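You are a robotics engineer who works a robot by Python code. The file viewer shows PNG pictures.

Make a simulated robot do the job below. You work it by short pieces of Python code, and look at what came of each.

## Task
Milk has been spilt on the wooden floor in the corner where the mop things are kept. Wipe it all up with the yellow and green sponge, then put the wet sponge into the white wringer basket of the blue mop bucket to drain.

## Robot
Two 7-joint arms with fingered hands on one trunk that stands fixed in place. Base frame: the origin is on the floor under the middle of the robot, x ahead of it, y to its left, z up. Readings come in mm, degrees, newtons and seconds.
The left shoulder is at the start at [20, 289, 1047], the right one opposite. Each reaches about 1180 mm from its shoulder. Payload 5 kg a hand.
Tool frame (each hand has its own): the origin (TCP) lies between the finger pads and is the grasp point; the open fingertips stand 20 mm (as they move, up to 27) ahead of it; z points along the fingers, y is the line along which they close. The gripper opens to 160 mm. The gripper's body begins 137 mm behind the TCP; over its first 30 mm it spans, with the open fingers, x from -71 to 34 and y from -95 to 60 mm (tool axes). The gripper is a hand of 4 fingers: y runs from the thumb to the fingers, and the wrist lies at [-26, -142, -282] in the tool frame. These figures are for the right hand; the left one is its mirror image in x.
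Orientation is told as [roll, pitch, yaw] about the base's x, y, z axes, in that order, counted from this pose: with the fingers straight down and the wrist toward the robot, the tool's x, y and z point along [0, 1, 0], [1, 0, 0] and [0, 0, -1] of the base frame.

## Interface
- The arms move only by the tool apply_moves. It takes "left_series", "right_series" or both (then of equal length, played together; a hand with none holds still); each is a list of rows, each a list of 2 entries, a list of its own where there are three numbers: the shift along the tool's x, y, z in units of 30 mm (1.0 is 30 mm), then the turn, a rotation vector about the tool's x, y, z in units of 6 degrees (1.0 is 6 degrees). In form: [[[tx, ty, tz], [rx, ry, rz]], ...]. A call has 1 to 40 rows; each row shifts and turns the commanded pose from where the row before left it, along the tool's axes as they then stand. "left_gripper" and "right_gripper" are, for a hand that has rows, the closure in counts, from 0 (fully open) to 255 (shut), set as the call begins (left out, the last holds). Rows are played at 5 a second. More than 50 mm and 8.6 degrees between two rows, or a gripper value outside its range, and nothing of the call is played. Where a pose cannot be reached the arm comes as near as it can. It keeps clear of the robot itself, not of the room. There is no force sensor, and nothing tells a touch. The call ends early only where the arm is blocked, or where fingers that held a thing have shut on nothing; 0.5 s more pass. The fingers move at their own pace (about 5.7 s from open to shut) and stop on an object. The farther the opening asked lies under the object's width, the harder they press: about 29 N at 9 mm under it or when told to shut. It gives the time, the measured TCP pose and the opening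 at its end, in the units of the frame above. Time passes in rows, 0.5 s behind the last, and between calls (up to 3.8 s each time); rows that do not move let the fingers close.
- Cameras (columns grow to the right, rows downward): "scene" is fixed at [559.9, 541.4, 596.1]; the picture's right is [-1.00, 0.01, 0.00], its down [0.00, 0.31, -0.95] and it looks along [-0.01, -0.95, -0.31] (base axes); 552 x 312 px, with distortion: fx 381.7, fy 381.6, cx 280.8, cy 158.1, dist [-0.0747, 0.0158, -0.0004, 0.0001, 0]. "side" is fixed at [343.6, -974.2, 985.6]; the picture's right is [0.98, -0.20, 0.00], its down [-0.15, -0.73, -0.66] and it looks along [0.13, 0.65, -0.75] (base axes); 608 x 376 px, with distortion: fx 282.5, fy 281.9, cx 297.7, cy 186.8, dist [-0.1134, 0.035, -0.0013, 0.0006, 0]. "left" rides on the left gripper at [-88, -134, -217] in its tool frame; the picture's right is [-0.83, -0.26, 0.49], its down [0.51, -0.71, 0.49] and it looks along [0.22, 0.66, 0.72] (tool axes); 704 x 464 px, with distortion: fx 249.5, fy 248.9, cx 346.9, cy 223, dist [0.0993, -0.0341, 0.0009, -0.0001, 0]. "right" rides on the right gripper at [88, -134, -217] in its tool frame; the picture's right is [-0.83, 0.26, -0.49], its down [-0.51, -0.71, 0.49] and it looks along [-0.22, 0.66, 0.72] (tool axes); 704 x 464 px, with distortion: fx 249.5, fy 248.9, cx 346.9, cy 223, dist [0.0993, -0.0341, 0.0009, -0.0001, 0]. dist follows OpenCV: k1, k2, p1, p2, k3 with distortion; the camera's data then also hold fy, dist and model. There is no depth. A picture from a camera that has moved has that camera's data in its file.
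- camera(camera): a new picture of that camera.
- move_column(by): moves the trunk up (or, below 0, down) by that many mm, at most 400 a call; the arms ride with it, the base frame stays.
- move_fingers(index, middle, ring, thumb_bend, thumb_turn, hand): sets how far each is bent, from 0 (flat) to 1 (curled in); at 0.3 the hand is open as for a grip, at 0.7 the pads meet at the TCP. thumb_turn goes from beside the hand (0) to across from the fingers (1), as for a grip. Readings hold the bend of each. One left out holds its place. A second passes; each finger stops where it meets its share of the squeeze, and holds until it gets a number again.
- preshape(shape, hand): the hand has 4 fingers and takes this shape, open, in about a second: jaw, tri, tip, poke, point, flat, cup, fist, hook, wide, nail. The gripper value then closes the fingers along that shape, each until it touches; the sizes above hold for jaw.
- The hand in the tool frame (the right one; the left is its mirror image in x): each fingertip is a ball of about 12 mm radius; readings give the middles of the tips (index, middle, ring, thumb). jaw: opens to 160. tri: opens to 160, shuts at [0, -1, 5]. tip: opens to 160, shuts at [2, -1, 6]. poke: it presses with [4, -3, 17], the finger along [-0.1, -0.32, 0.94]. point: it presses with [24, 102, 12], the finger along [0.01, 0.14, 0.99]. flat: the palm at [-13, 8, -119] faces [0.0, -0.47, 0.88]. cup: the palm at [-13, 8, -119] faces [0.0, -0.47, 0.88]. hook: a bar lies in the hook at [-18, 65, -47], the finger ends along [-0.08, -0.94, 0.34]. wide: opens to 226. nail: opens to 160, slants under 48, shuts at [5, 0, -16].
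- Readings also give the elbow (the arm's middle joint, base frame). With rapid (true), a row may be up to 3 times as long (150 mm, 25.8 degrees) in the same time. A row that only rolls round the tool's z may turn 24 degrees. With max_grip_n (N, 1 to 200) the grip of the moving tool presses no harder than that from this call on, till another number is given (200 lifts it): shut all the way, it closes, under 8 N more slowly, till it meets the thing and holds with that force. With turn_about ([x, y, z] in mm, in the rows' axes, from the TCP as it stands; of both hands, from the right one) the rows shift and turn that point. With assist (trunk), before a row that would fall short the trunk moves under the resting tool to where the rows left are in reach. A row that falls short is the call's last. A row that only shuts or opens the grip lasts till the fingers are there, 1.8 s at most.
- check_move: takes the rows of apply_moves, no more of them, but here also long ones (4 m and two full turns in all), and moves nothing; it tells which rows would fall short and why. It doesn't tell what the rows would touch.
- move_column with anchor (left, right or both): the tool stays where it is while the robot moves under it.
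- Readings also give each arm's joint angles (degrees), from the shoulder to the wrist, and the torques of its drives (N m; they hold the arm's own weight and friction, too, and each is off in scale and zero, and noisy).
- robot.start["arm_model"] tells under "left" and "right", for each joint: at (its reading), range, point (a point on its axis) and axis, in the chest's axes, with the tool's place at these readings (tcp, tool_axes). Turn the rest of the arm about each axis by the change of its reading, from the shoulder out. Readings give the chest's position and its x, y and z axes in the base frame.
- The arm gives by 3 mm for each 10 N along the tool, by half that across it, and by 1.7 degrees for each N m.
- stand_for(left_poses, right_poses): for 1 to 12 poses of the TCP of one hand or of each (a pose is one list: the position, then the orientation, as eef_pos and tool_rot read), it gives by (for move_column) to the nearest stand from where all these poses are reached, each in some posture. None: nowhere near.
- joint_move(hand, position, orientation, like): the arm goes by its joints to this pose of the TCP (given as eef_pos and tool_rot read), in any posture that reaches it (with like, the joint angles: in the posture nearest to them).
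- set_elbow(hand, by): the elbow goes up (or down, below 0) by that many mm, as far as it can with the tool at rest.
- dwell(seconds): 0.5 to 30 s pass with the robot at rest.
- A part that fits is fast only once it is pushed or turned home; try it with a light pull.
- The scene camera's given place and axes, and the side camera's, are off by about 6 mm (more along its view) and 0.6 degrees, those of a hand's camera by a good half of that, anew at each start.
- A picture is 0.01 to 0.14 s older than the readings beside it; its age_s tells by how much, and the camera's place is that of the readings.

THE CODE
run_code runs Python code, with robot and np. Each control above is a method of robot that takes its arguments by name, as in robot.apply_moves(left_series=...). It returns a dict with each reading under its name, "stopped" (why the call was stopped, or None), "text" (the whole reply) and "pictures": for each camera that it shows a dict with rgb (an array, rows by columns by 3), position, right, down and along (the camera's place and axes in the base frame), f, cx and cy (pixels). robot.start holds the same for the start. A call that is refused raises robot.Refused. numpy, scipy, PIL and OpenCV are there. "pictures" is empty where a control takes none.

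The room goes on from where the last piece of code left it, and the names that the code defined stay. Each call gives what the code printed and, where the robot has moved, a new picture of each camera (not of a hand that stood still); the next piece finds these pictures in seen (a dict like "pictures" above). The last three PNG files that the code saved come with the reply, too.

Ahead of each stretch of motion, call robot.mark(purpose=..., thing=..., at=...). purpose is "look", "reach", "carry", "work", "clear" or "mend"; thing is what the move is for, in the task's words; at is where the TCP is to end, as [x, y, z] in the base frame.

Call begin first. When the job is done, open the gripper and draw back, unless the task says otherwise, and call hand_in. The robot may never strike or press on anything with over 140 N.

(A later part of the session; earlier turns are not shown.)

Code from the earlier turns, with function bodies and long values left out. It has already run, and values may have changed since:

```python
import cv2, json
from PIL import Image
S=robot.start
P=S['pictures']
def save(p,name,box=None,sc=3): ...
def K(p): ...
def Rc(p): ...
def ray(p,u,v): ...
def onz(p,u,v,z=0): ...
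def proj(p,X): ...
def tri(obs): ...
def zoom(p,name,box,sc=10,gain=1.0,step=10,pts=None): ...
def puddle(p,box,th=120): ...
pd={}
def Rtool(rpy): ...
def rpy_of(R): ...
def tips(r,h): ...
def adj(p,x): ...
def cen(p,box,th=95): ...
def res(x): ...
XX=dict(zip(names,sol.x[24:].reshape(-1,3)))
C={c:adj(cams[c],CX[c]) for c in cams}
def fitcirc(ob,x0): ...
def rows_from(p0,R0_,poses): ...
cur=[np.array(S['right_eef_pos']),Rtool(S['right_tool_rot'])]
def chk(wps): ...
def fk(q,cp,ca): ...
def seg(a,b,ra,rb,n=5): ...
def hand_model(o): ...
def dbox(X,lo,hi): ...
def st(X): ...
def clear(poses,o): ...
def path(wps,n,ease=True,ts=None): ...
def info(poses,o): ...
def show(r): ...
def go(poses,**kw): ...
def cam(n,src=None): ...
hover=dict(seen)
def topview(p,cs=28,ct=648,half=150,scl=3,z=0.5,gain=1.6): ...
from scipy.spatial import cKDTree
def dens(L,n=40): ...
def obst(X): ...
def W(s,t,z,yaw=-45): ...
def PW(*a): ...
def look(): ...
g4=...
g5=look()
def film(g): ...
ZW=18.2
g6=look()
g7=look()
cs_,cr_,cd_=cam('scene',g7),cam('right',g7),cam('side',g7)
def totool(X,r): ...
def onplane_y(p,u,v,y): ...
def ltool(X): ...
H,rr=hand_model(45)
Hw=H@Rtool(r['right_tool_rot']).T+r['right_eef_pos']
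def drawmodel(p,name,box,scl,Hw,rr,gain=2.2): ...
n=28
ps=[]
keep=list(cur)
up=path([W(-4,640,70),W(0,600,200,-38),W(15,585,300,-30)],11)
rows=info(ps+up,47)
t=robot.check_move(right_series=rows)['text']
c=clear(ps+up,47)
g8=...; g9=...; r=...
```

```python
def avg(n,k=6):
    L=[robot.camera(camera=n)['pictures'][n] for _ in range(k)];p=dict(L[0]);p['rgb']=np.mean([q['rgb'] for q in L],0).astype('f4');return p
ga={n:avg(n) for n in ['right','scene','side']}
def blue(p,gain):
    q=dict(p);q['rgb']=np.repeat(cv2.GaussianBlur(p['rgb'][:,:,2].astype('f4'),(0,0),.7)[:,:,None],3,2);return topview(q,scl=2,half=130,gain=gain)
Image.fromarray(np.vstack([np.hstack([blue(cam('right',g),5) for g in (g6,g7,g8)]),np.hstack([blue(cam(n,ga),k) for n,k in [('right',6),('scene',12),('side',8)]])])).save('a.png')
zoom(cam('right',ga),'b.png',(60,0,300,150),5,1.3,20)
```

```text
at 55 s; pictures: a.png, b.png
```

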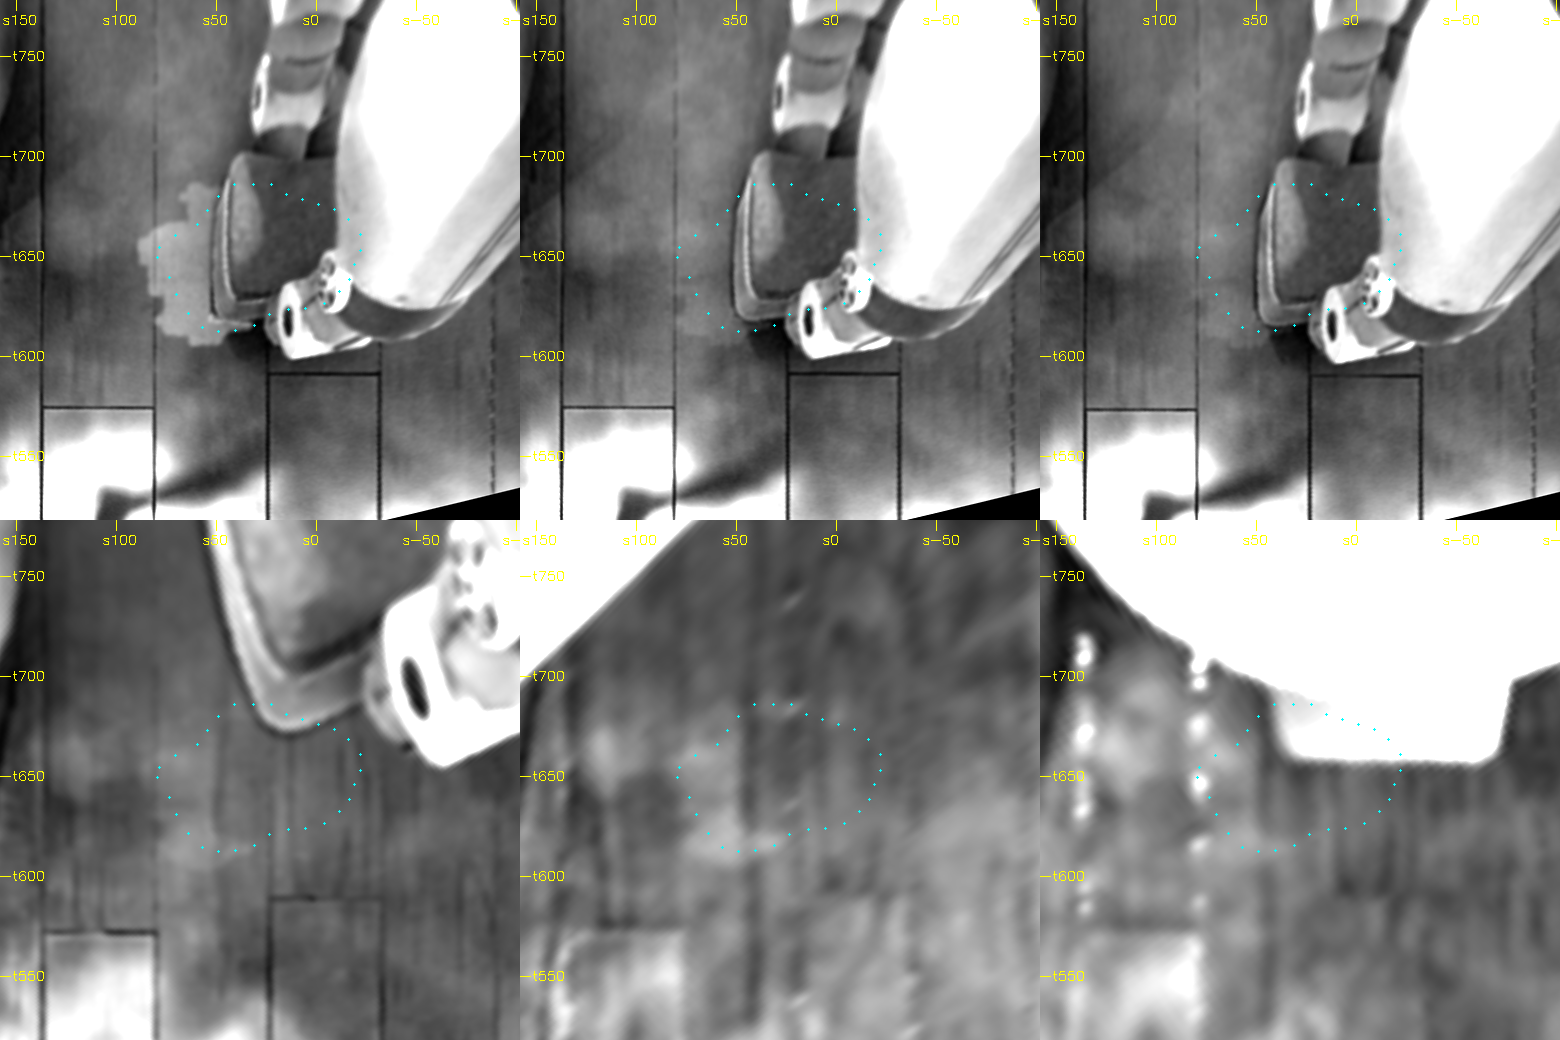

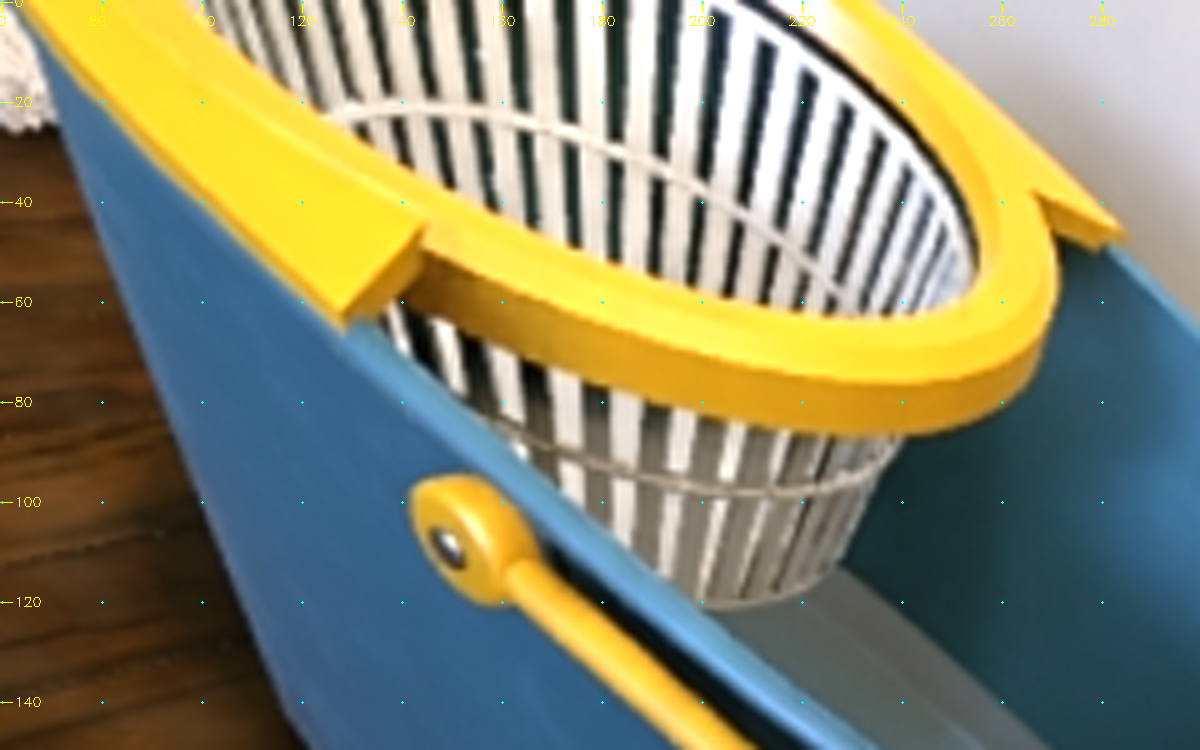

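```python
def tvf(p):
    q=dict(p);q['rgb']=p['rgb'].astype('f4');sv=pd['rc'];pd['rc']=sv[:1]*0
    im=topview(q,cs=60,half=70,scl=3,gain=2)[:,:,2].astype(float)/2;pd['rc']=sv;return im
m5=tvf(cam('right',g5));m=(m5>50).astype('u1');m[:,225:]=1;m[:70]=0;m[350:]=0
ker=lambda k:cv2.getStructuringElement(cv2.MORPH_ELLIPSE,(2*k+1,2*k+1))
ins=(cv2.erode(m,ker(6))-cv2.erode(m,ker(12)))>0;out=(cv2.dilate(m,ker(14))-cv2.dilate(m,ker(8)))>0
ins[:,205:]=0;out[:,205:]=0
for nm,g in [('g4',g4),('g5',g5),('g6',g6),('g7',g7),('g8',g8),('now',ga)]:
    im=tvf(cam('right',g));print(nm,round(im[ins].mean()-im[out].mean(),2))
C['l2']=cam('left',hover);C['r2']=cam('right',g9)
print('check A,B,scr',proj(C['r2'],[XX['A'],XX['B'],XX['scr']]),proj(C['l2'],[XX['A'],XX['B']]))
print('collar inner',fitcirc({'lc':[(441.5,235),(510,183.5),(578,235),(460,200),(560,200)],'l2':[(436,222),(511,167.5),(583,217),(560,181),(460,181.5),(505,270.5)],'rc':[(262,71.3),(309.5,112),(234.5,82),(290,85)],'r2':[(212,0),(240,23),(255,51)],'sd':[(383,132.5),(415,155),(363,146)],'sc':[(150,176),(88.5,201),(120,181)]},[780,-200,250,90]))
print('mid ring',fitcirc({'l2':[(451,233),(460,213),(480,199),(508,194.8),(535,199.5),(555,214),(563,235)],'r2':[(126,23.5),(145,21.3),(170,25),(200,37),(228,58),(165,88),(190,96),(213,98),(232,95)],'rc':[(256,95.5),(280,104.5),(295,121)]},[860,-220,200,90]))
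print('bottom',fitcirc({'lc':[(466,253),(505,224),(550,255),(480,231)],'l2':[(461.5,245),(472,224),(488,216),(507,213.5),(527,217.5),(545,229),(552,247)],'rc':[(272,151.5)],'r2':[(205,121),(217,119),(226,113.5)],'sd':[(383,158.5),(383,185)]},[860,-220,140,75]))
```

```text
g4 63.46
g5 43.38
g6 13.21
g7 3.33
g8 2.14
now 3.13
check A,B,scr [[129.03  60.38]
 [285.79  43.91]
 [151.5  107.78]] [[545.33 308.4 ]
 [574.91 145.01]]
collar inner (array([ 864.26, -221.82,  260.74,  102.32]), np.float64(8.865808382902173))
mid ring (array([ 863.34, -222.52,  193.13,   88.38]), np.float64(3.8956798273848676))
bottom (array([ 863.14, -223.16,  136.53,   77.36]), np.float64(3.4660481748413616))
at 55 s; pictures: none, as the robot has not moved
```

```python
hp=lambda a:cv2.GaussianBlur(a,(0,0),2)-cv2.GaussianBlur(a,(0,0),6)
ref=hp(m5);roi=np.zeros_like(m,bool);roi[75:350,105:205]=1
for nm,g in [('g4',g4),('g6',g6),('g7',g7),('g8',g8),('now',ga)]:
    a=hp(tvf(cam('right',g)));best=[]
    for dx in range(-4,5):
        for dy in range(-4,5):
            b=np.roll(a,(dy,dx),(0,1));best.append((b[roi]*ref[roi]).sum()/(ref[roi]**2).sum())
    print(nm,'rel. to g5',round(max(best),3),round(best[40],3))
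BC=np.array([863.5,-222.5])
def hand2(o):
    d=(o-45)/2;L=[]
    L+=seg([1,-37-d,5],[5,-53-.6*d,-29],13,16)+seg([-6,-53-.6*d,-29],[14,-54-.6*d,-29],15,15,2)+seg([5,-53-.6*d,-29],[12,-67,-86],14,17)+seg([12,-67,-86],[5,-52,-150],18,26)
    for tp,dp,pp,mp in [([10,38,7],[15,43,-20],[20,53,-60],[18,40,-118]),([-19,38,7],[-19,52,-22],[-19,73,-62],[-19,48,-118]),([-49,33,-1],[-51,48,-28],[-55,68,-68],[-56,42,-122])]:
        tp=np.add(tp,[0,d,0]);dp=np.add(dp,[0,.8*d,0]);pp=np.add(pp,[0,.45*d,0])
        L+=seg(tp,dp,13,17)+seg(dp,pp,17,18)+seg(pp,mp,18,19)+seg(mp,[mp[0]*.6-8,-50,-185],20,28)
    L+=seg([-26,-80,-205],[-26,-142,-282],48,48)
    L+=[(np.array([-13+a*43,-2+b*27,z]),5) for a in(-1,1) for b in(-1,1) for z in(19,-3)]
    return np.array([a for a,b in L]),np.array([b for a,b in L])
prof=dens([[0,137],[76,137],[87,193],[99,252],[102,261],[108,274],[128,276],[150,268],[400,268]],700);Tp=cKDTree(prof)
def bclear(p,R,o):
    H,q=hand2(o);X=H@R.T+p;return (Tp.query(np.c_[np.linalg.norm(X[:,:2]-BC,axis=1),X[:,2]])[0]-q)
_,_,J,_=fk(r['right_joint angles'],np.array(r['chest position']),r['chest axes']);SH=J[1]
wr=np.array([-26,-142,-282.])
print('shoulder',SH,'wrist model vs reading',J[5],Rtool(r['right_tool_rot'])@wr+r['right_eef_pos'])
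from scipy.optimize import minimize
for yaw in (-20,0,10,25,45):
  for tilt in (0,10,18):
    def un(x): return x[:3],Rtool([x[3],x[4],yaw])
    cons=[{'type':'ineq','fun':lambda x:bclear(*un(x),76)-6},{'type':'ineq','fun':lambda x:857-np.linalg.norm(un(x)[1]@wr+x[:3]-SH)},{'type':'ineq','fun':lambda x:(tilt+.5)**2-x[3]**2-x[4]**2}]
    s=minimize(lambda x:(x[:3]+un(x)[1]@[-13,-2,8])[2],[862,-212,225,0,0],constraints=cons,method='SLSQP',options={'eps':.3})
    print(yaw,tilt,s.x,round(s.fun,1),round(bclear(*un(s.x),76).min(),1))
```

```text
g4 rel. to g5 1.343 0.461
g6 rel. to g5 0.322 0.127
g7 rel. to g5 0.115 0.024
g8 rel. to g5 0.097 0.047
now rel. to g5 0.038 0.002
Traceback (most recent call last):
  File "code29", line 20, in <module>
    prof=dens([[0,137],[76,137],[87,193],[99,252],[102,261],[108,274],[128,276],[150,268],[400,268]],700);Tp=cKDTree(prof)
  File "code19", line 5, in dens
    return np.array([np.interp(np.linspace(0,d[-1],n),d,L[:,k]) for k in range(3)]).T
                                                        ~^^^^^
IndexError: index 2 is out of bounds for axis 1 with size 2
at 55 s; pictures: none, as the robot has not moved
```

```python
def dens(L,n=40):
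    L=np.array(L,float);d=np.r_[0,np.cumsum(np.linalg.norm(np.diff(L,axis=0),axis=1))]
    return np.array([np.interp(np.linspace(0,d[-1],n),d,L[:,k]) for k in range(L.shape[1])]).T
prof=dens([[0,137],[76,137],[87,193],[99,252],[102,261],[108,274],[128,276],[150,268],[400,268]],700);Tp=cKDTree(prof)
def bclear(p,R,o):
    H,q=hand2(o);X=H@R.T+p;return (Tp.query(np.c_[np.linalg.norm(X[:,:2]-BC,axis=1),X[:,2]])[0]-q)
_,_,J,_=fk(r['right_joint angles'],np.array(r['chest position']),r['chest axes']);SH=J[1]
wr=np.array([-26,-142,-282.])
print('shoulder',SH,'wrist model vs reading',J[5],Rtool(r['right_tool_rot'])@wr+r['right_eef_pos'])
from scipy.optimize import minimize
for yaw in (-20,0,10,25,45):
  for tilt in (0,10,18):
    def un(x): return x[:3],Rtool([x[3],x[4],yaw])
    cons=[{'type':'ineq','fun':lambda x:bclear(*un(x),76)-6},{'type':'ineq','fun':lambda x:857-np.linalg.norm(un(x)[1]@wr+x[:3]-SH)},{'type':'ineq','fun':lambda x:(tilt+.5)**2-x[3]**2-x[4]**2}]
    s=minimize(lambda x:(x[:3]+un(x)[1]@[-13,-2,8])[2],[862,-212,225,0,0],constraints=cons,method='SLSQP',bounds=[(820,900),(-260,-180),(160,280),(-20,20),(-20,20)],options={'eps':.1})
    print(yaw,tilt,s.x,round(s.fun,1),round(bclear(*un(s.x),76).min(),1))
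```

```text
shoulder [  19.93 -287.7   999.83] wrist model vs reading [ 289.83 -342.63  586.03] [ 295.45 -343.22  581.53]
-20 0 [ 852.19 -220.09  215.65    0.2    -0.46] 207.6 6.0
-20 10 [ 865.32 -214.39  201.96    4.48   -9.5 ] 192.8 6.0
-20 18 [ 871.24 -207.1   201.54    9.17  -10.89] 191.4 6.0
0 0 [ 853.66 -220.52  211.5    -0.07   -0.49] 203.5 6.0
0 10 [ 862.99 -214.57  198.58    1.81   -8.62] 190.0 6.0
0 18 [ 862.99 -214.57  198.58    1.81   -8.62] 190.0 6.0
10 0 [ 852.27 -226.64  217.07   -0.19   -0.46] 209.1 6.0
10 10 [ 861.26 -224.48  199.83   -4.67   -7.59] 192.7 6.0
10 18 [ 861.25 -224.49  199.83   -4.68   -7.58] 192.7 6.0
25 0 [ 846.7  -208.2   233.85   -0.35   -0.36] 225.9 6.0
25 10 [ 858.61 -211.99  207.6    -7.69   -7.15] 201.2 6.0
25 18 [ 865.77 -225.36  202.6   -15.26   -7.02] 198.1 6.0
45 0 [ 827.02 -189.28  258.08   -0.48   -0.15] 250.2 6.0
45 10 [ 845.86 -199.65  228.66   -9.89   -3.53] 222.9 6.0
45 18 [ 854.33 -213.25  209.86  -18.38   -2.13] 206.3 6.0
at 55 s; pictures: none, as the robot has not moved
```

```python
ps=path([[540,-345,348,0,-2,-21],[780,-240,352,1,-7,-4],[860,-215,312,1.5,-8.5,0]],17)
rows=info(ps,47);print([round(bclear(p,R,45).min()) for p,R in ps])
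keep=list(cur);cur[:]=list(ps[-1]);dn=path([[863,-215,200,1.5,-8.5,0]],9);cur[:]=keep
print([round(bclear(p,R,45).min()) for p,R in dn])
t=robot.check_move(right_series=rows_from(cur[0],cur[1],ps+dn))['text'];print(t)
t=robot.check_move(right_series=rows)['text']
if t.startswith('every') and min(v[0] for v in clear(ps,47).values())>25 and min(bclear(p,R,45).min() for p,R in ps)>15:
    robot.mark(purpose='carry',thing='wet sponge',at=[863,-215,200])
    r=go(ps)
    g10={n:robot.camera(camera=n)['pictures'][n] for n in ['right','scene','side','left']}
    an=np.linspace(0,2*np.pi,36,endpoint=False)
    rings=np.concatenate([np.c_[BC[0]+q*np.cos(an),BC[1]+q*np.sin(an),np.full(36,z)] for q,z in [(77,137),(102,261)]])
    zoom(cam('right',g10),'a.png',(200,160,440,400),4,1.2,20,rings)
    zoom(cam('left',g10),'b.png',(400,115,704,330),4,1.2,20,rings)
    zoom(cam('scene',g10),'c.png',(55,40,285,230),5,1.6,20,np.r_[rings[36:],tips(r,'right')])
```

```text
17 max step 33.23067806969204 2.3515677168356843 {'bin': (137, 0), 'tab': (140, 0), 'pedal': (288, 0), 'bucket': (62, 3), 'wall': (216, 16), 'sink': (396, 0), 'handle': (63, 2)}
[19, 25, 39, 50, 55, 56, 56, 56, 57, 56, 56, 50, 49, 43, 38, 44, 48]
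[46, 42, 37, 30, 25, 21, 14, 9, 7]
every row is in reach
right fingertips at the last pose, as now bent (base frame): [[900.0, -205.0, 199.0], [901.0, -234.0, 199.0], [895.0, -263.0, 204.0], [826.0, -215.0, 190.0]]
stopped None
time_s 59.1
right_eef_pos [859.5, -215.6, 313.0]
right_tool_rot [1.5, -8.4, 0.1]
right_opening 44.9
right_bend [0.57, 0.57, 0.6, 0.6, 1.0]
right_fingertips [[10.0, 37.9, 7.0], [-19.1, 37.7, 6.3], [-48.7, 33.0, -0.7], [0.1, -36.7, 5.1]]
right_joint angles [86.0, -0.7, 4.9, 60.4, 6.9, 20.6, -9.1]
right_joint torques [82.21, 1.39, 2.52, -17.6, -0.33, 2.83, 0.47]
right_elbow [463.7, -280.6, 936.3]
chest position [9.5, -1.1, 999.0]
trunk travel left (down, up) [-1.0, 689.0]
left_eef_pos [761.5, -5.9, 492.0]
at 59 s; pictures: scene, right, side, a.png, b.png, c.png
```

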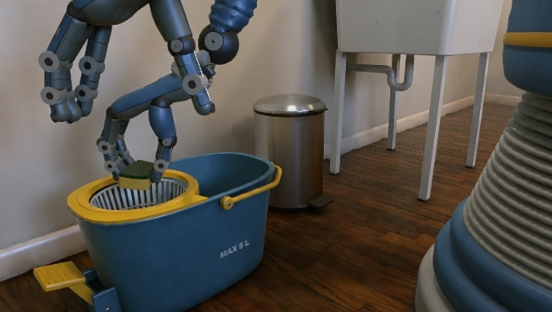

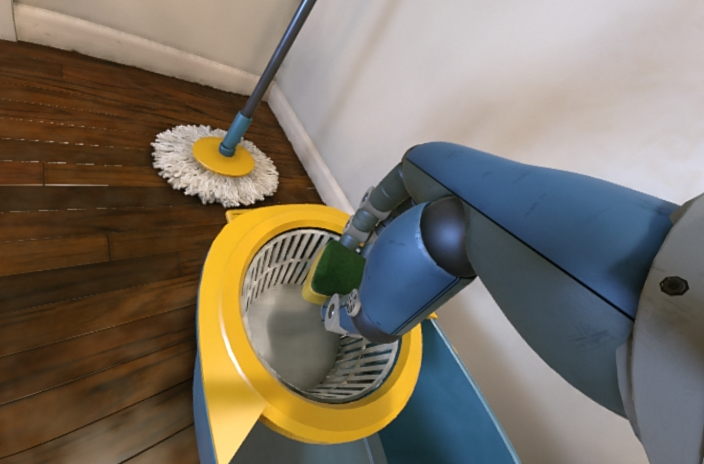

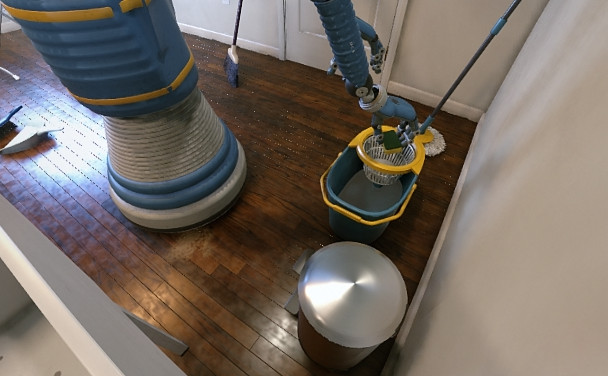

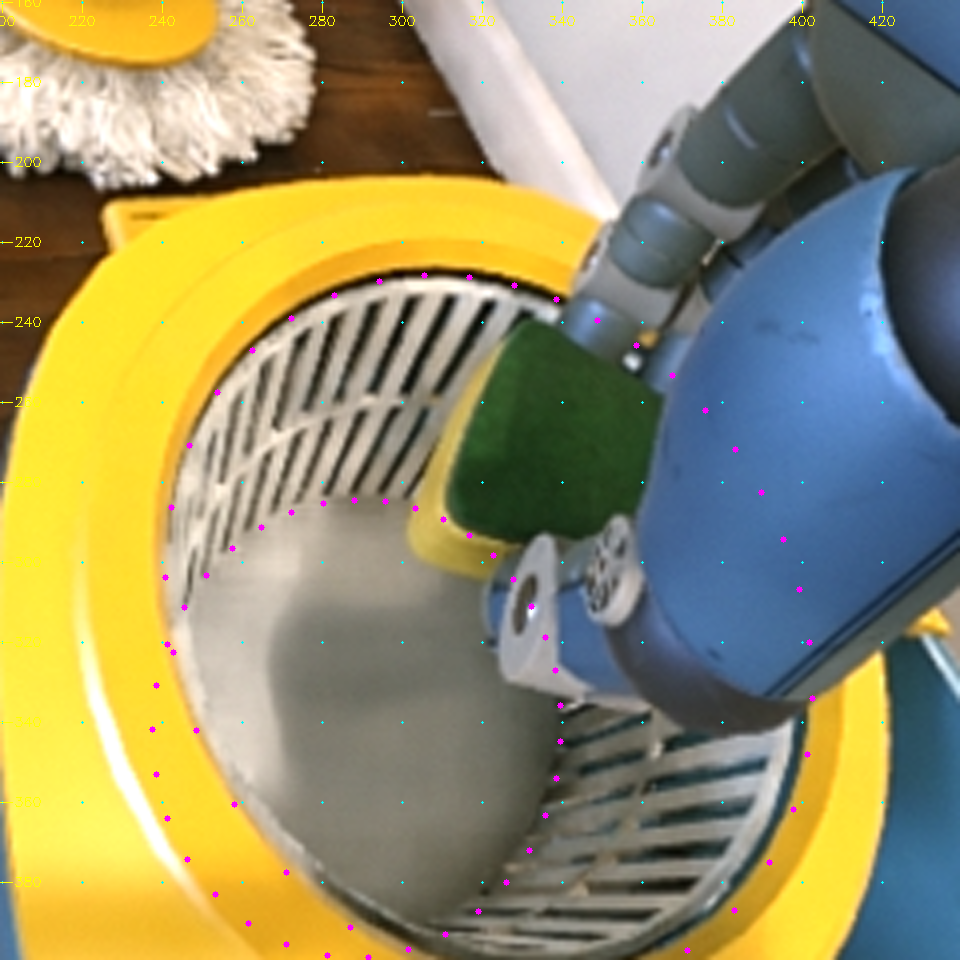

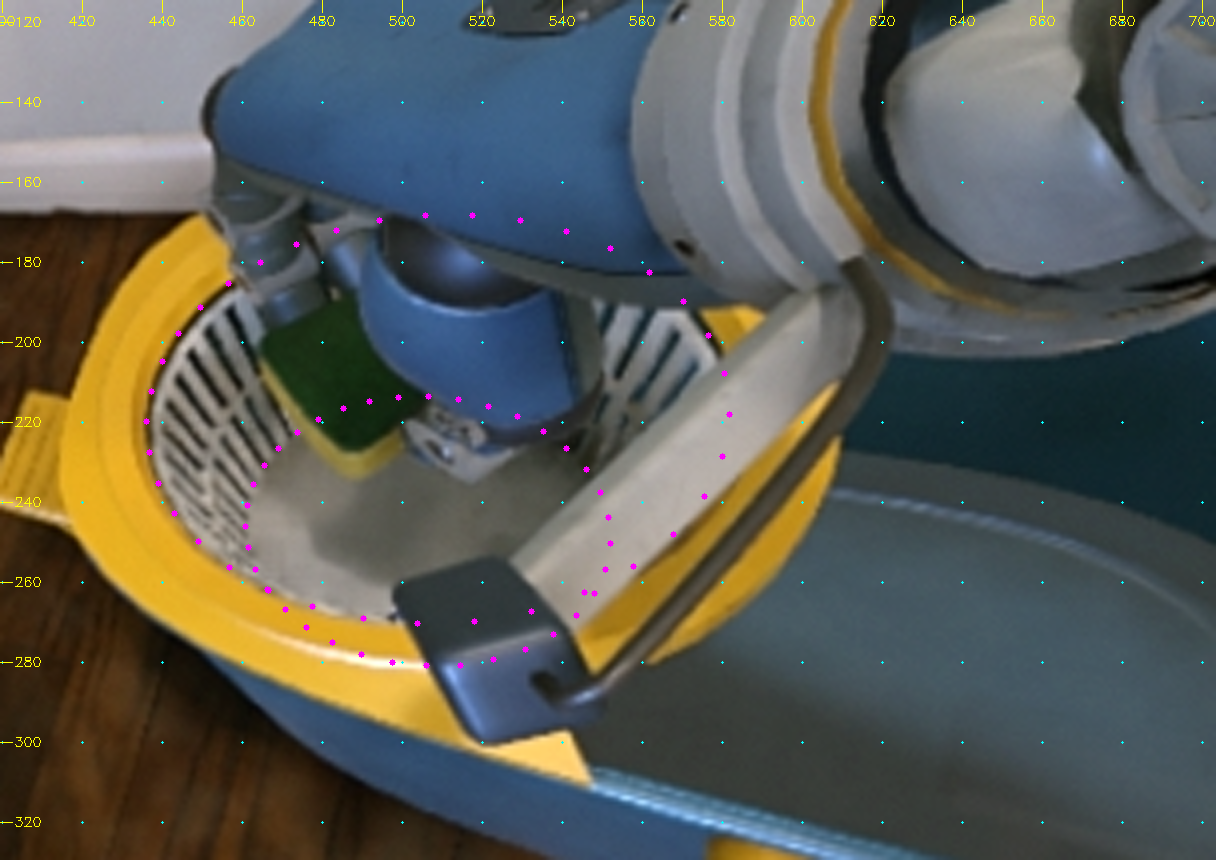

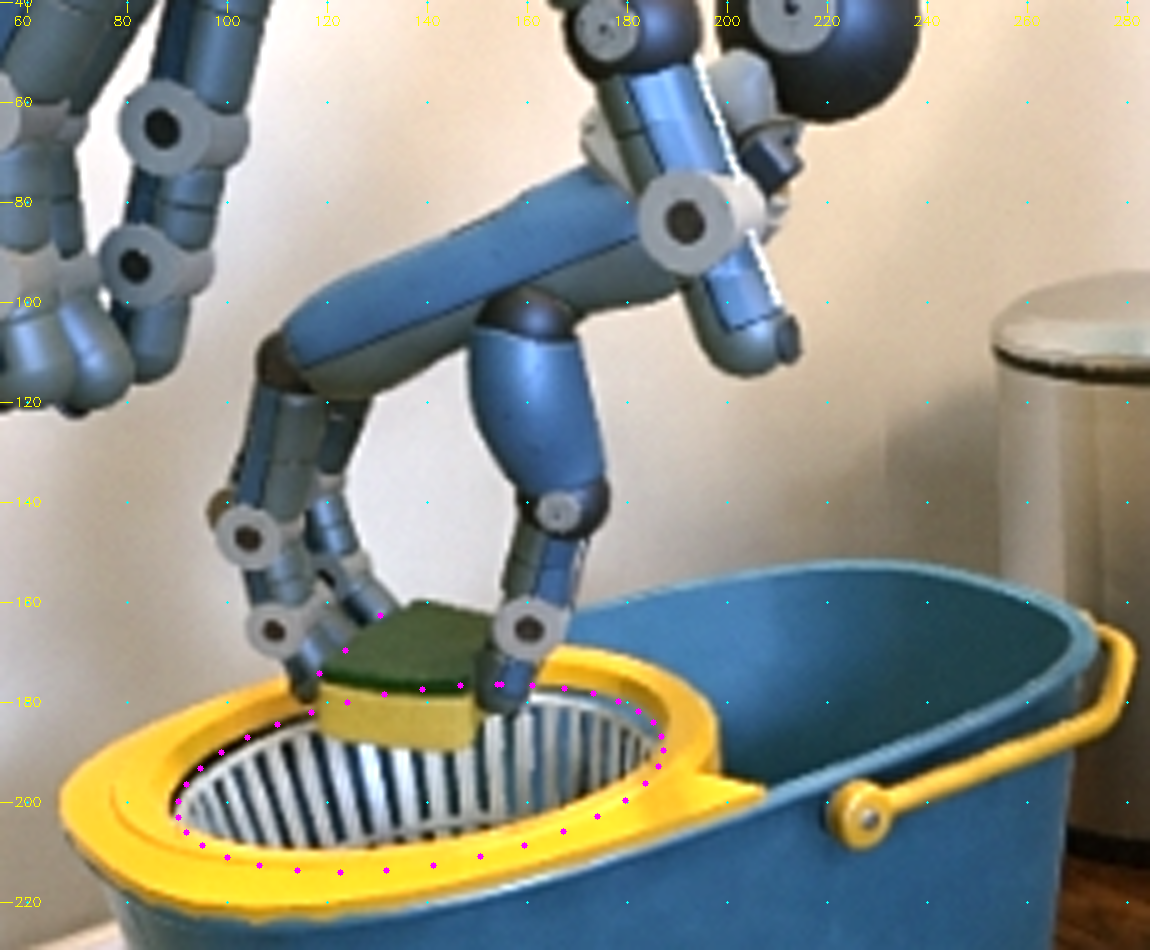

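```python
c_=cam('scene',g10)
for n,uv,y in [('th MP outer',(176.3,141),-208),('th IP outer',(169,164),-215),('th tip outer',(161,176),-215),('mid PIP outer',(96,141),-225),('idx PIP outer',(98,147),-182)]:
    X=onplane_y(c_,*uv,y);print(n,X,totool(X,r))
H,q=hand2(45);drawmodel(c_,'a.png',(80,70,220,200),7,H@Rtool(r['right_tool_rot']).T+r['right_eef_pos'],q,1.7)
for pose in [[863,-215,200,1.5,-8.5,0],[863,-215,195,1.5,-8.5,0],[862,-215,191,1.5,-8.5,0],[862,-215,187,1.5,-8.5,0]]:
    R=Rtool(pose[3:]);print(pose,round(np.linalg.norm(R@wr+pose[:3]-SH)),bclear(np.array(pose[:3]),R,76).min().round(1),chk([pose]).split('right fingertips')[0])
```

```text
th MP outer [ 768.37 -208.    382.62] [  9.91 -79.96 -81.96]
th IP outer [ 790.34 -215.    330.53] [  1.44 -65.86 -27.42]
th tip outer [ 810.21 -215.    303.59] [  0.63 -50.14   2.13]
mid PIP outer [ 944.55 -225.    379.55] [ -8.15  93.84 -53.64]
idx PIP outer [ 920.97 -182.    378.98] [ 34.95  70.51 -55.39]
[863, -215, 200, 1.5, -8.5, 0] 856 6.1 every row is in reach

[863, -215, 195, 1.5, -8.5, 0] 859 4.7 every row is in reach

[862, -215, 191, 1.5, -8.5, 0] 861 2.4 every row is in reach

[862, -215, 187, 1.5, -8.5, 0] 864 1.1 every row is in reach
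at 59 s; pictures: scene, side, a.png
```

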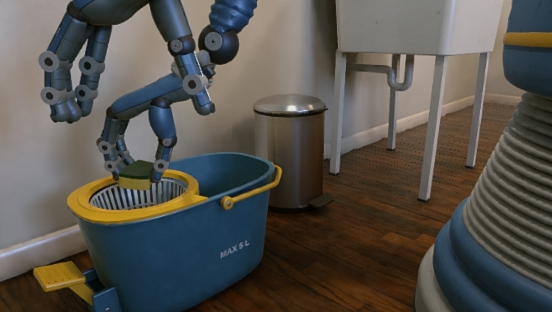

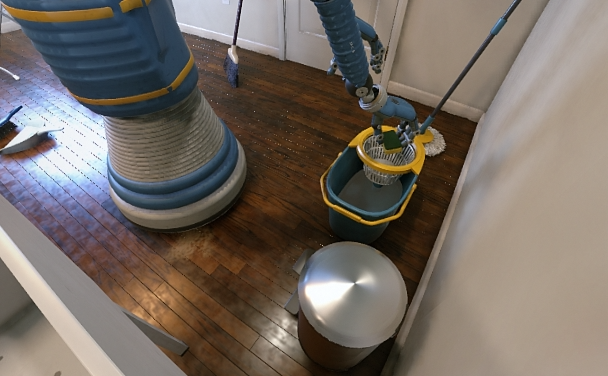

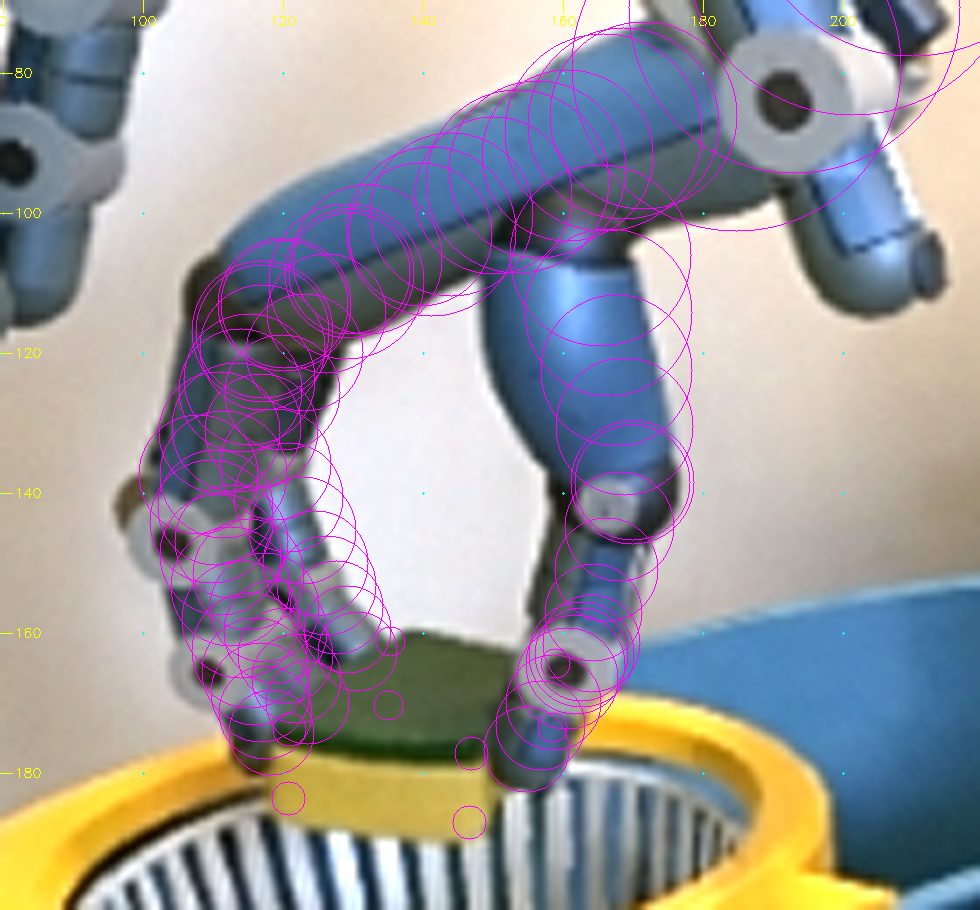

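```python
p0=cur[0].copy();p1=np.array([863,-215,195.]);R=cur[1]
ps=[(p0+(p1-p0)*f,R) for f in [.08,.22,.39,.55,.69,.80,.88,.94,.98,1]]
robot.mark(purpose='carry',thing='wet sponge',at=[863,-215,195])
r=go(ps)
if r['stopped'] is None and np.linalg.norm(np.array(r['right_eef_pos'])-p1)<8:
    robot.mark(purpose='clear',thing='wet sponge',at=[863,-215,195])
    r=go([tuple(cur)],right_gripper=131)
g11={n:robot.camera(camera=n)['pictures'][n] for n in ['right','scene','side','left']}
zoom(cam('right',g11),'a.png',(200,160,440,400),4,1.4,20)
zoom(cam('scene',g11),'b.png',(55,90,285,250),5,1.6,20)
zoom(cam('side',g11),'c.png',(330,100,450,210),8,1.4,20)
```

```text
stopped None
time_s 62.5
right_eef_pos [862.2, -215.2, 196.3]
right_tool_rot [1.5, -8.6, 0.3]
right_opening 44.9
right_bend [0.57, 0.57, 0.6, 0.6, 1.0]
right_fingertips [[10.0, 37.9, 7.0], [-19.1, 37.7, 6.3], [-48.7, 33.0, -0.7], [0.1, -36.7, 5.1]]
right_joint angles [64.7, -2.1, 3.0, 29.4, 8.4, 11.0, -9.7]
right_joint torques [78.01, 0.93, 0.4, -20.13, -0.28, 2.8, 0.48]
right_elbow [410.2, -268.5, 775.1]
chest position [9.3, -1.1, 999.0]
trunk travel left (down, up) [-1.0, 689.0]
left_eef_pos [761.4, -5.9, 491.8]
stopped None
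time_s 63.5
right_eef_pos [863.8, -215.6, 198.1]
right_tool_rot [1.5, -8.1, 0.4]
right_opening 77.6
right_bend [0.5, 0.5, 0.51, 0.5, 1.0]
right_fingertips [[9.8, 51.0, 6.9], [-18.9, 50.7, 5.9], [-47.7, 51.6, -0.1], [-0.4, -54.1, 3.5]]
right_joint angles [65.0, -2.0, 2.9, 29.4, 8.5, 10.3, -9.7]
right_joint torques [71.99, 0.41, 0.05, -17.31, -0.18, 1.88, 0.23]
right_elbow [407.8, -269.9, 777.0]
chest position [9.5, -1.1, 999.0]
trunk travel left (down, up) [-1.0, 689.0]
left_eef_pos [761.6, -5.8, 491.7]
at 64 s; pictures: scene, right, side, a.png, b.png, c.png
```

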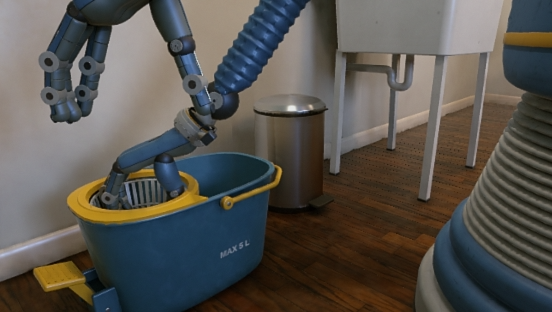

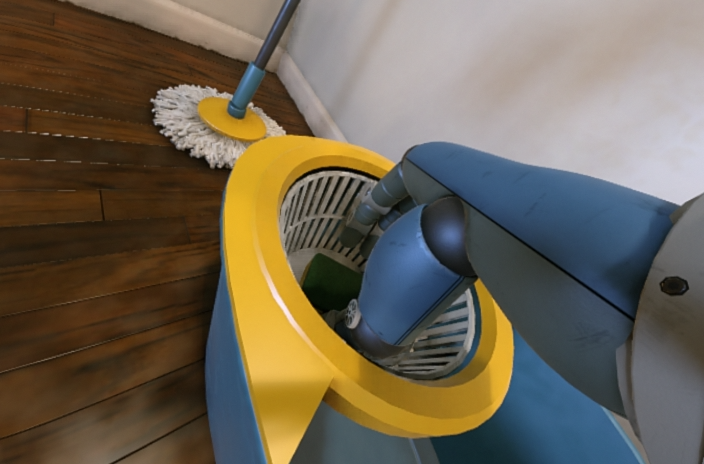

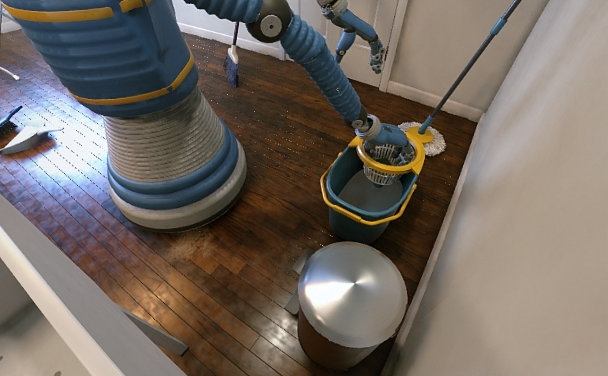

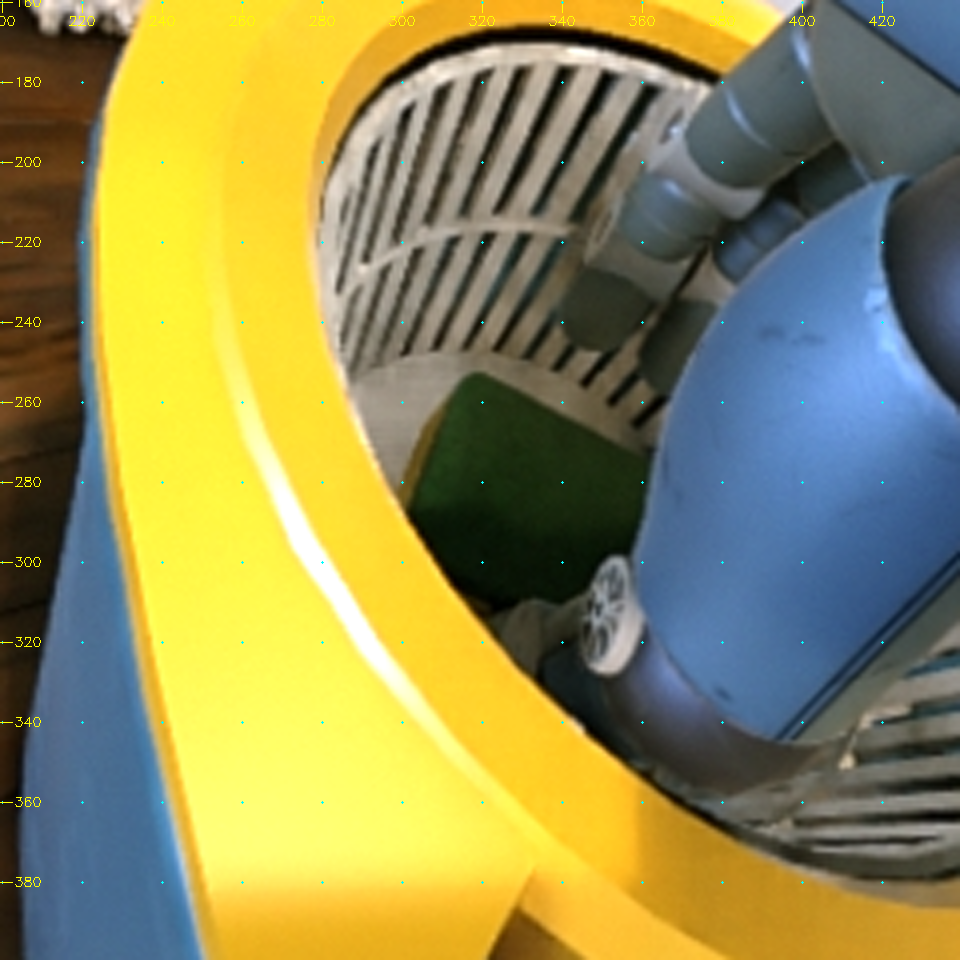

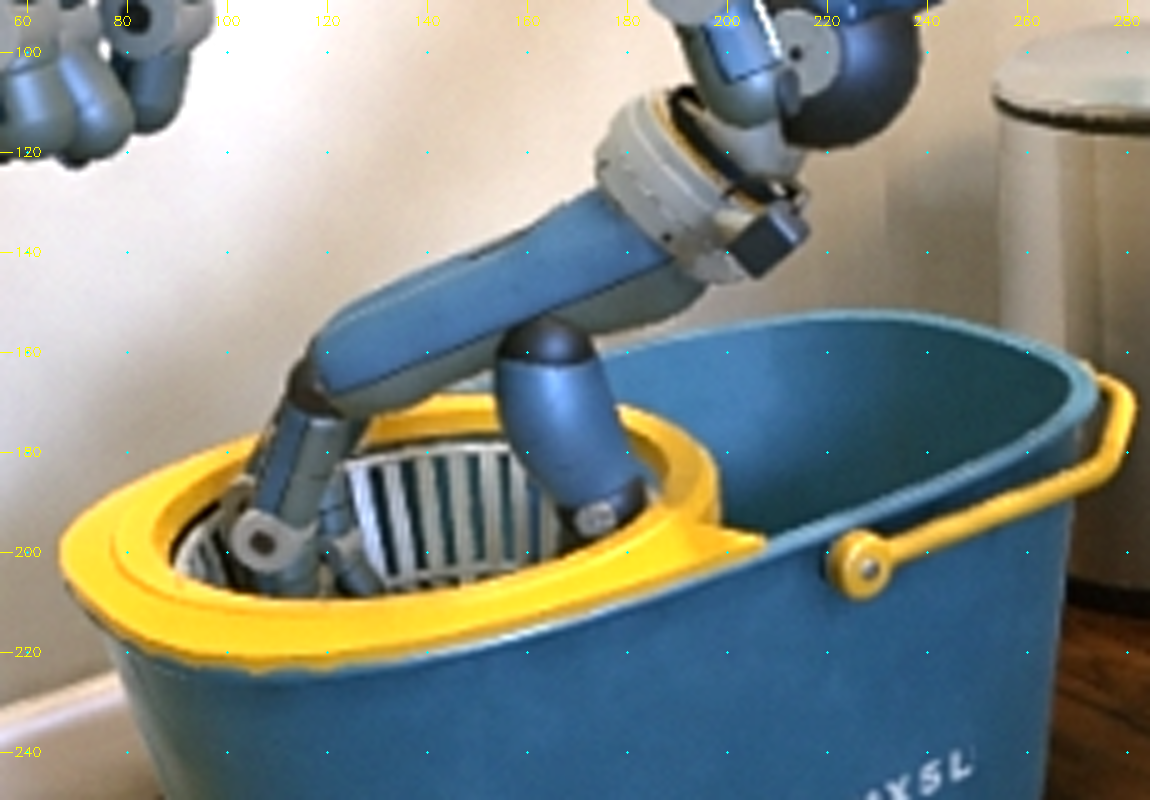

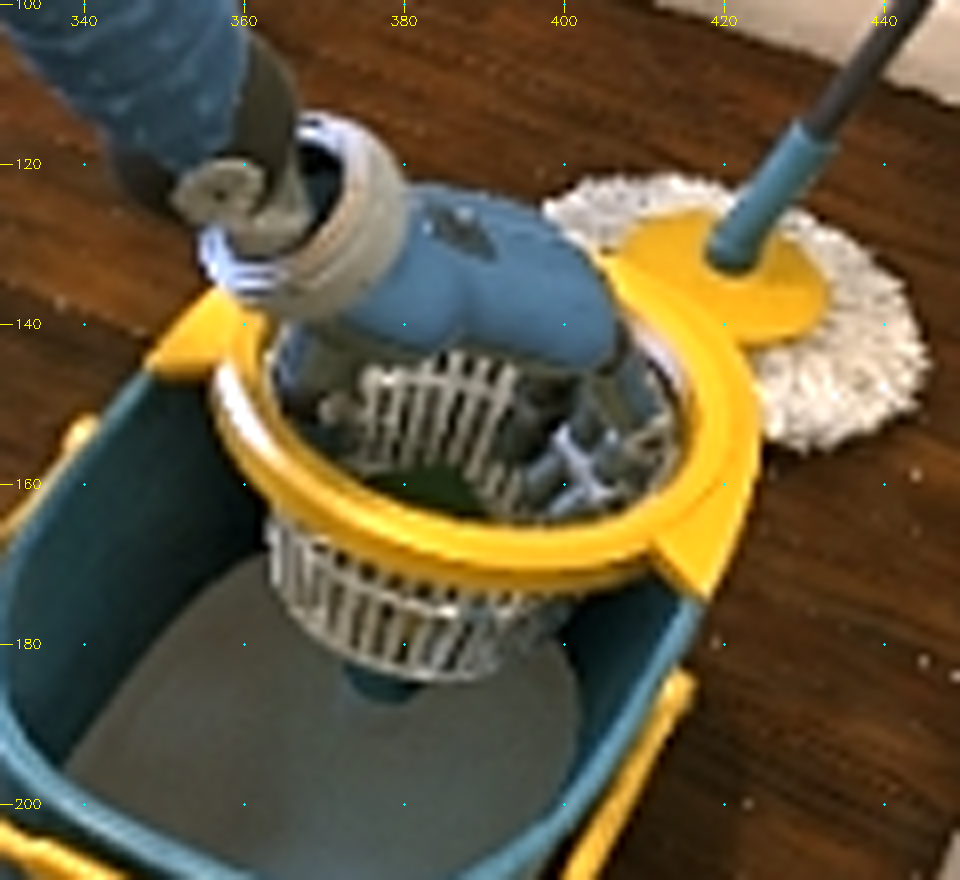

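```python
robot.mark(purpose='clear',thing='wet sponge',at=[690,-320,450])
p0=cur[0].copy();p1=np.array([864,-215,320.]);R=cur[1]
ps=[(p0+(p1-p0)*f,R) for f in [.06,.2,.42,.67,.88,1]]
r=go(ps)
if r['stopped'] is None:
    ps=path([[830,-232,385,1,-6,-1],[690,-320,450,0,0,-5]],10);rows=info(ps,160)
    t=robot.check_move(right_series=rows)['text'];print(t)
    if t.startswith('every'): r=go(ps,right_gripper=0)
g12={n:avg(n,4) for n in ['right','scene','side','left']}
zoom(cam('left',g12),'a.png',(400,135,630,320),4,1.2,20,rings)
zoom(cam('scene',g12),'b.png',(150,140,420,312),5,1.8,20)
d=np.abs(g12['side']['rgb']-P['side']['rgb']).max(2);d2=np.abs(g12['scene']['rgb']-P['scene']['rgb']).max(2)
im=np.zeros((376,1160),'u1');im[:,:608]=np.clip(d*3,0,255);im[:312,608:]=np.clip(d2*3,0,255);Image.fromarray(im).save('c.png')
```

```text
stopped None
time_s 65.3
right_eef_pos [862.0, -216.1, 320.8]
right_tool_rot [1.5, -8.6, 0.2]
right_opening 77.8
right_bend [0.5, 0.5, 0.5, 0.51, 1.0]
right_fingertips [[9.8, 51.0, 6.9], [-19.4, 50.8, 6.8], [-47.7, 51.6, -0.1], [-0.9, -52.9, 4.1]]
right_joint angles [87.0, -0.7, 4.6, 61.5, 6.6, 20.8, -8.5]
right_joint torques [81.11, 1.76, 2.16, -17.63, -0.47, 2.76, 0.32]
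right_elbow [464.5, -283.6, 945.7]
chest position [9.4, -1.1, 999.0]
trunk travel left (down, up) [-1.0, 689.0]
left_eef_pos [761.4, -5.9, 491.6]
10 max step 34.86422472680122 1.355658229935134 {'bin': (317, 9), 'tab': (352, 9), 'pedal': (509, 9), 'bucket': (74, 0), 'wall': (196, 0), 'sink': (570, 9), 'handle': (104, 0)}
every row is in reach
right fingertips at the last pose, as now bent (base frame): [[741.0, -315.0, 444.0], [738.0, -343.0, 444.0], [737.0, -372.0, 451.0], [636.0, -316.0, 446.0]]
stopped None
time_s 68.2
right_eef_pos [689.1, -321.5, 452.0]
right_tool_rot [-0.1, 0.1, -4.8]
right_opening 150.4
right_bend [0.31, 0.3, 0.3, 0.33, 0.97]
right_fingertips [[10.3, 93.0, 4.7], [-18.8, 92.6, 6.0], [-48.0, 92.6, 0.9], [0.0, -93.1, 2.9]]
right_joint angles [113.3, 8.7, 1.6, 104.6, 4.9, 29.0, -9.5]
right_joint torques [68.57, 0.21, 2.6, -10.93, -0.36, 2.54, 0.42]
right_elbow [442.6, -352.3, 1144.7]
chest position [8.5, -0.2, 997.6]
trunk travel left (down, up) [-1.0, 689.0]
left_eef_pos [761.4, -6.0, 491.7]
at 68 s; pictures: scene, right, side, a.png, b.png, c.png
```

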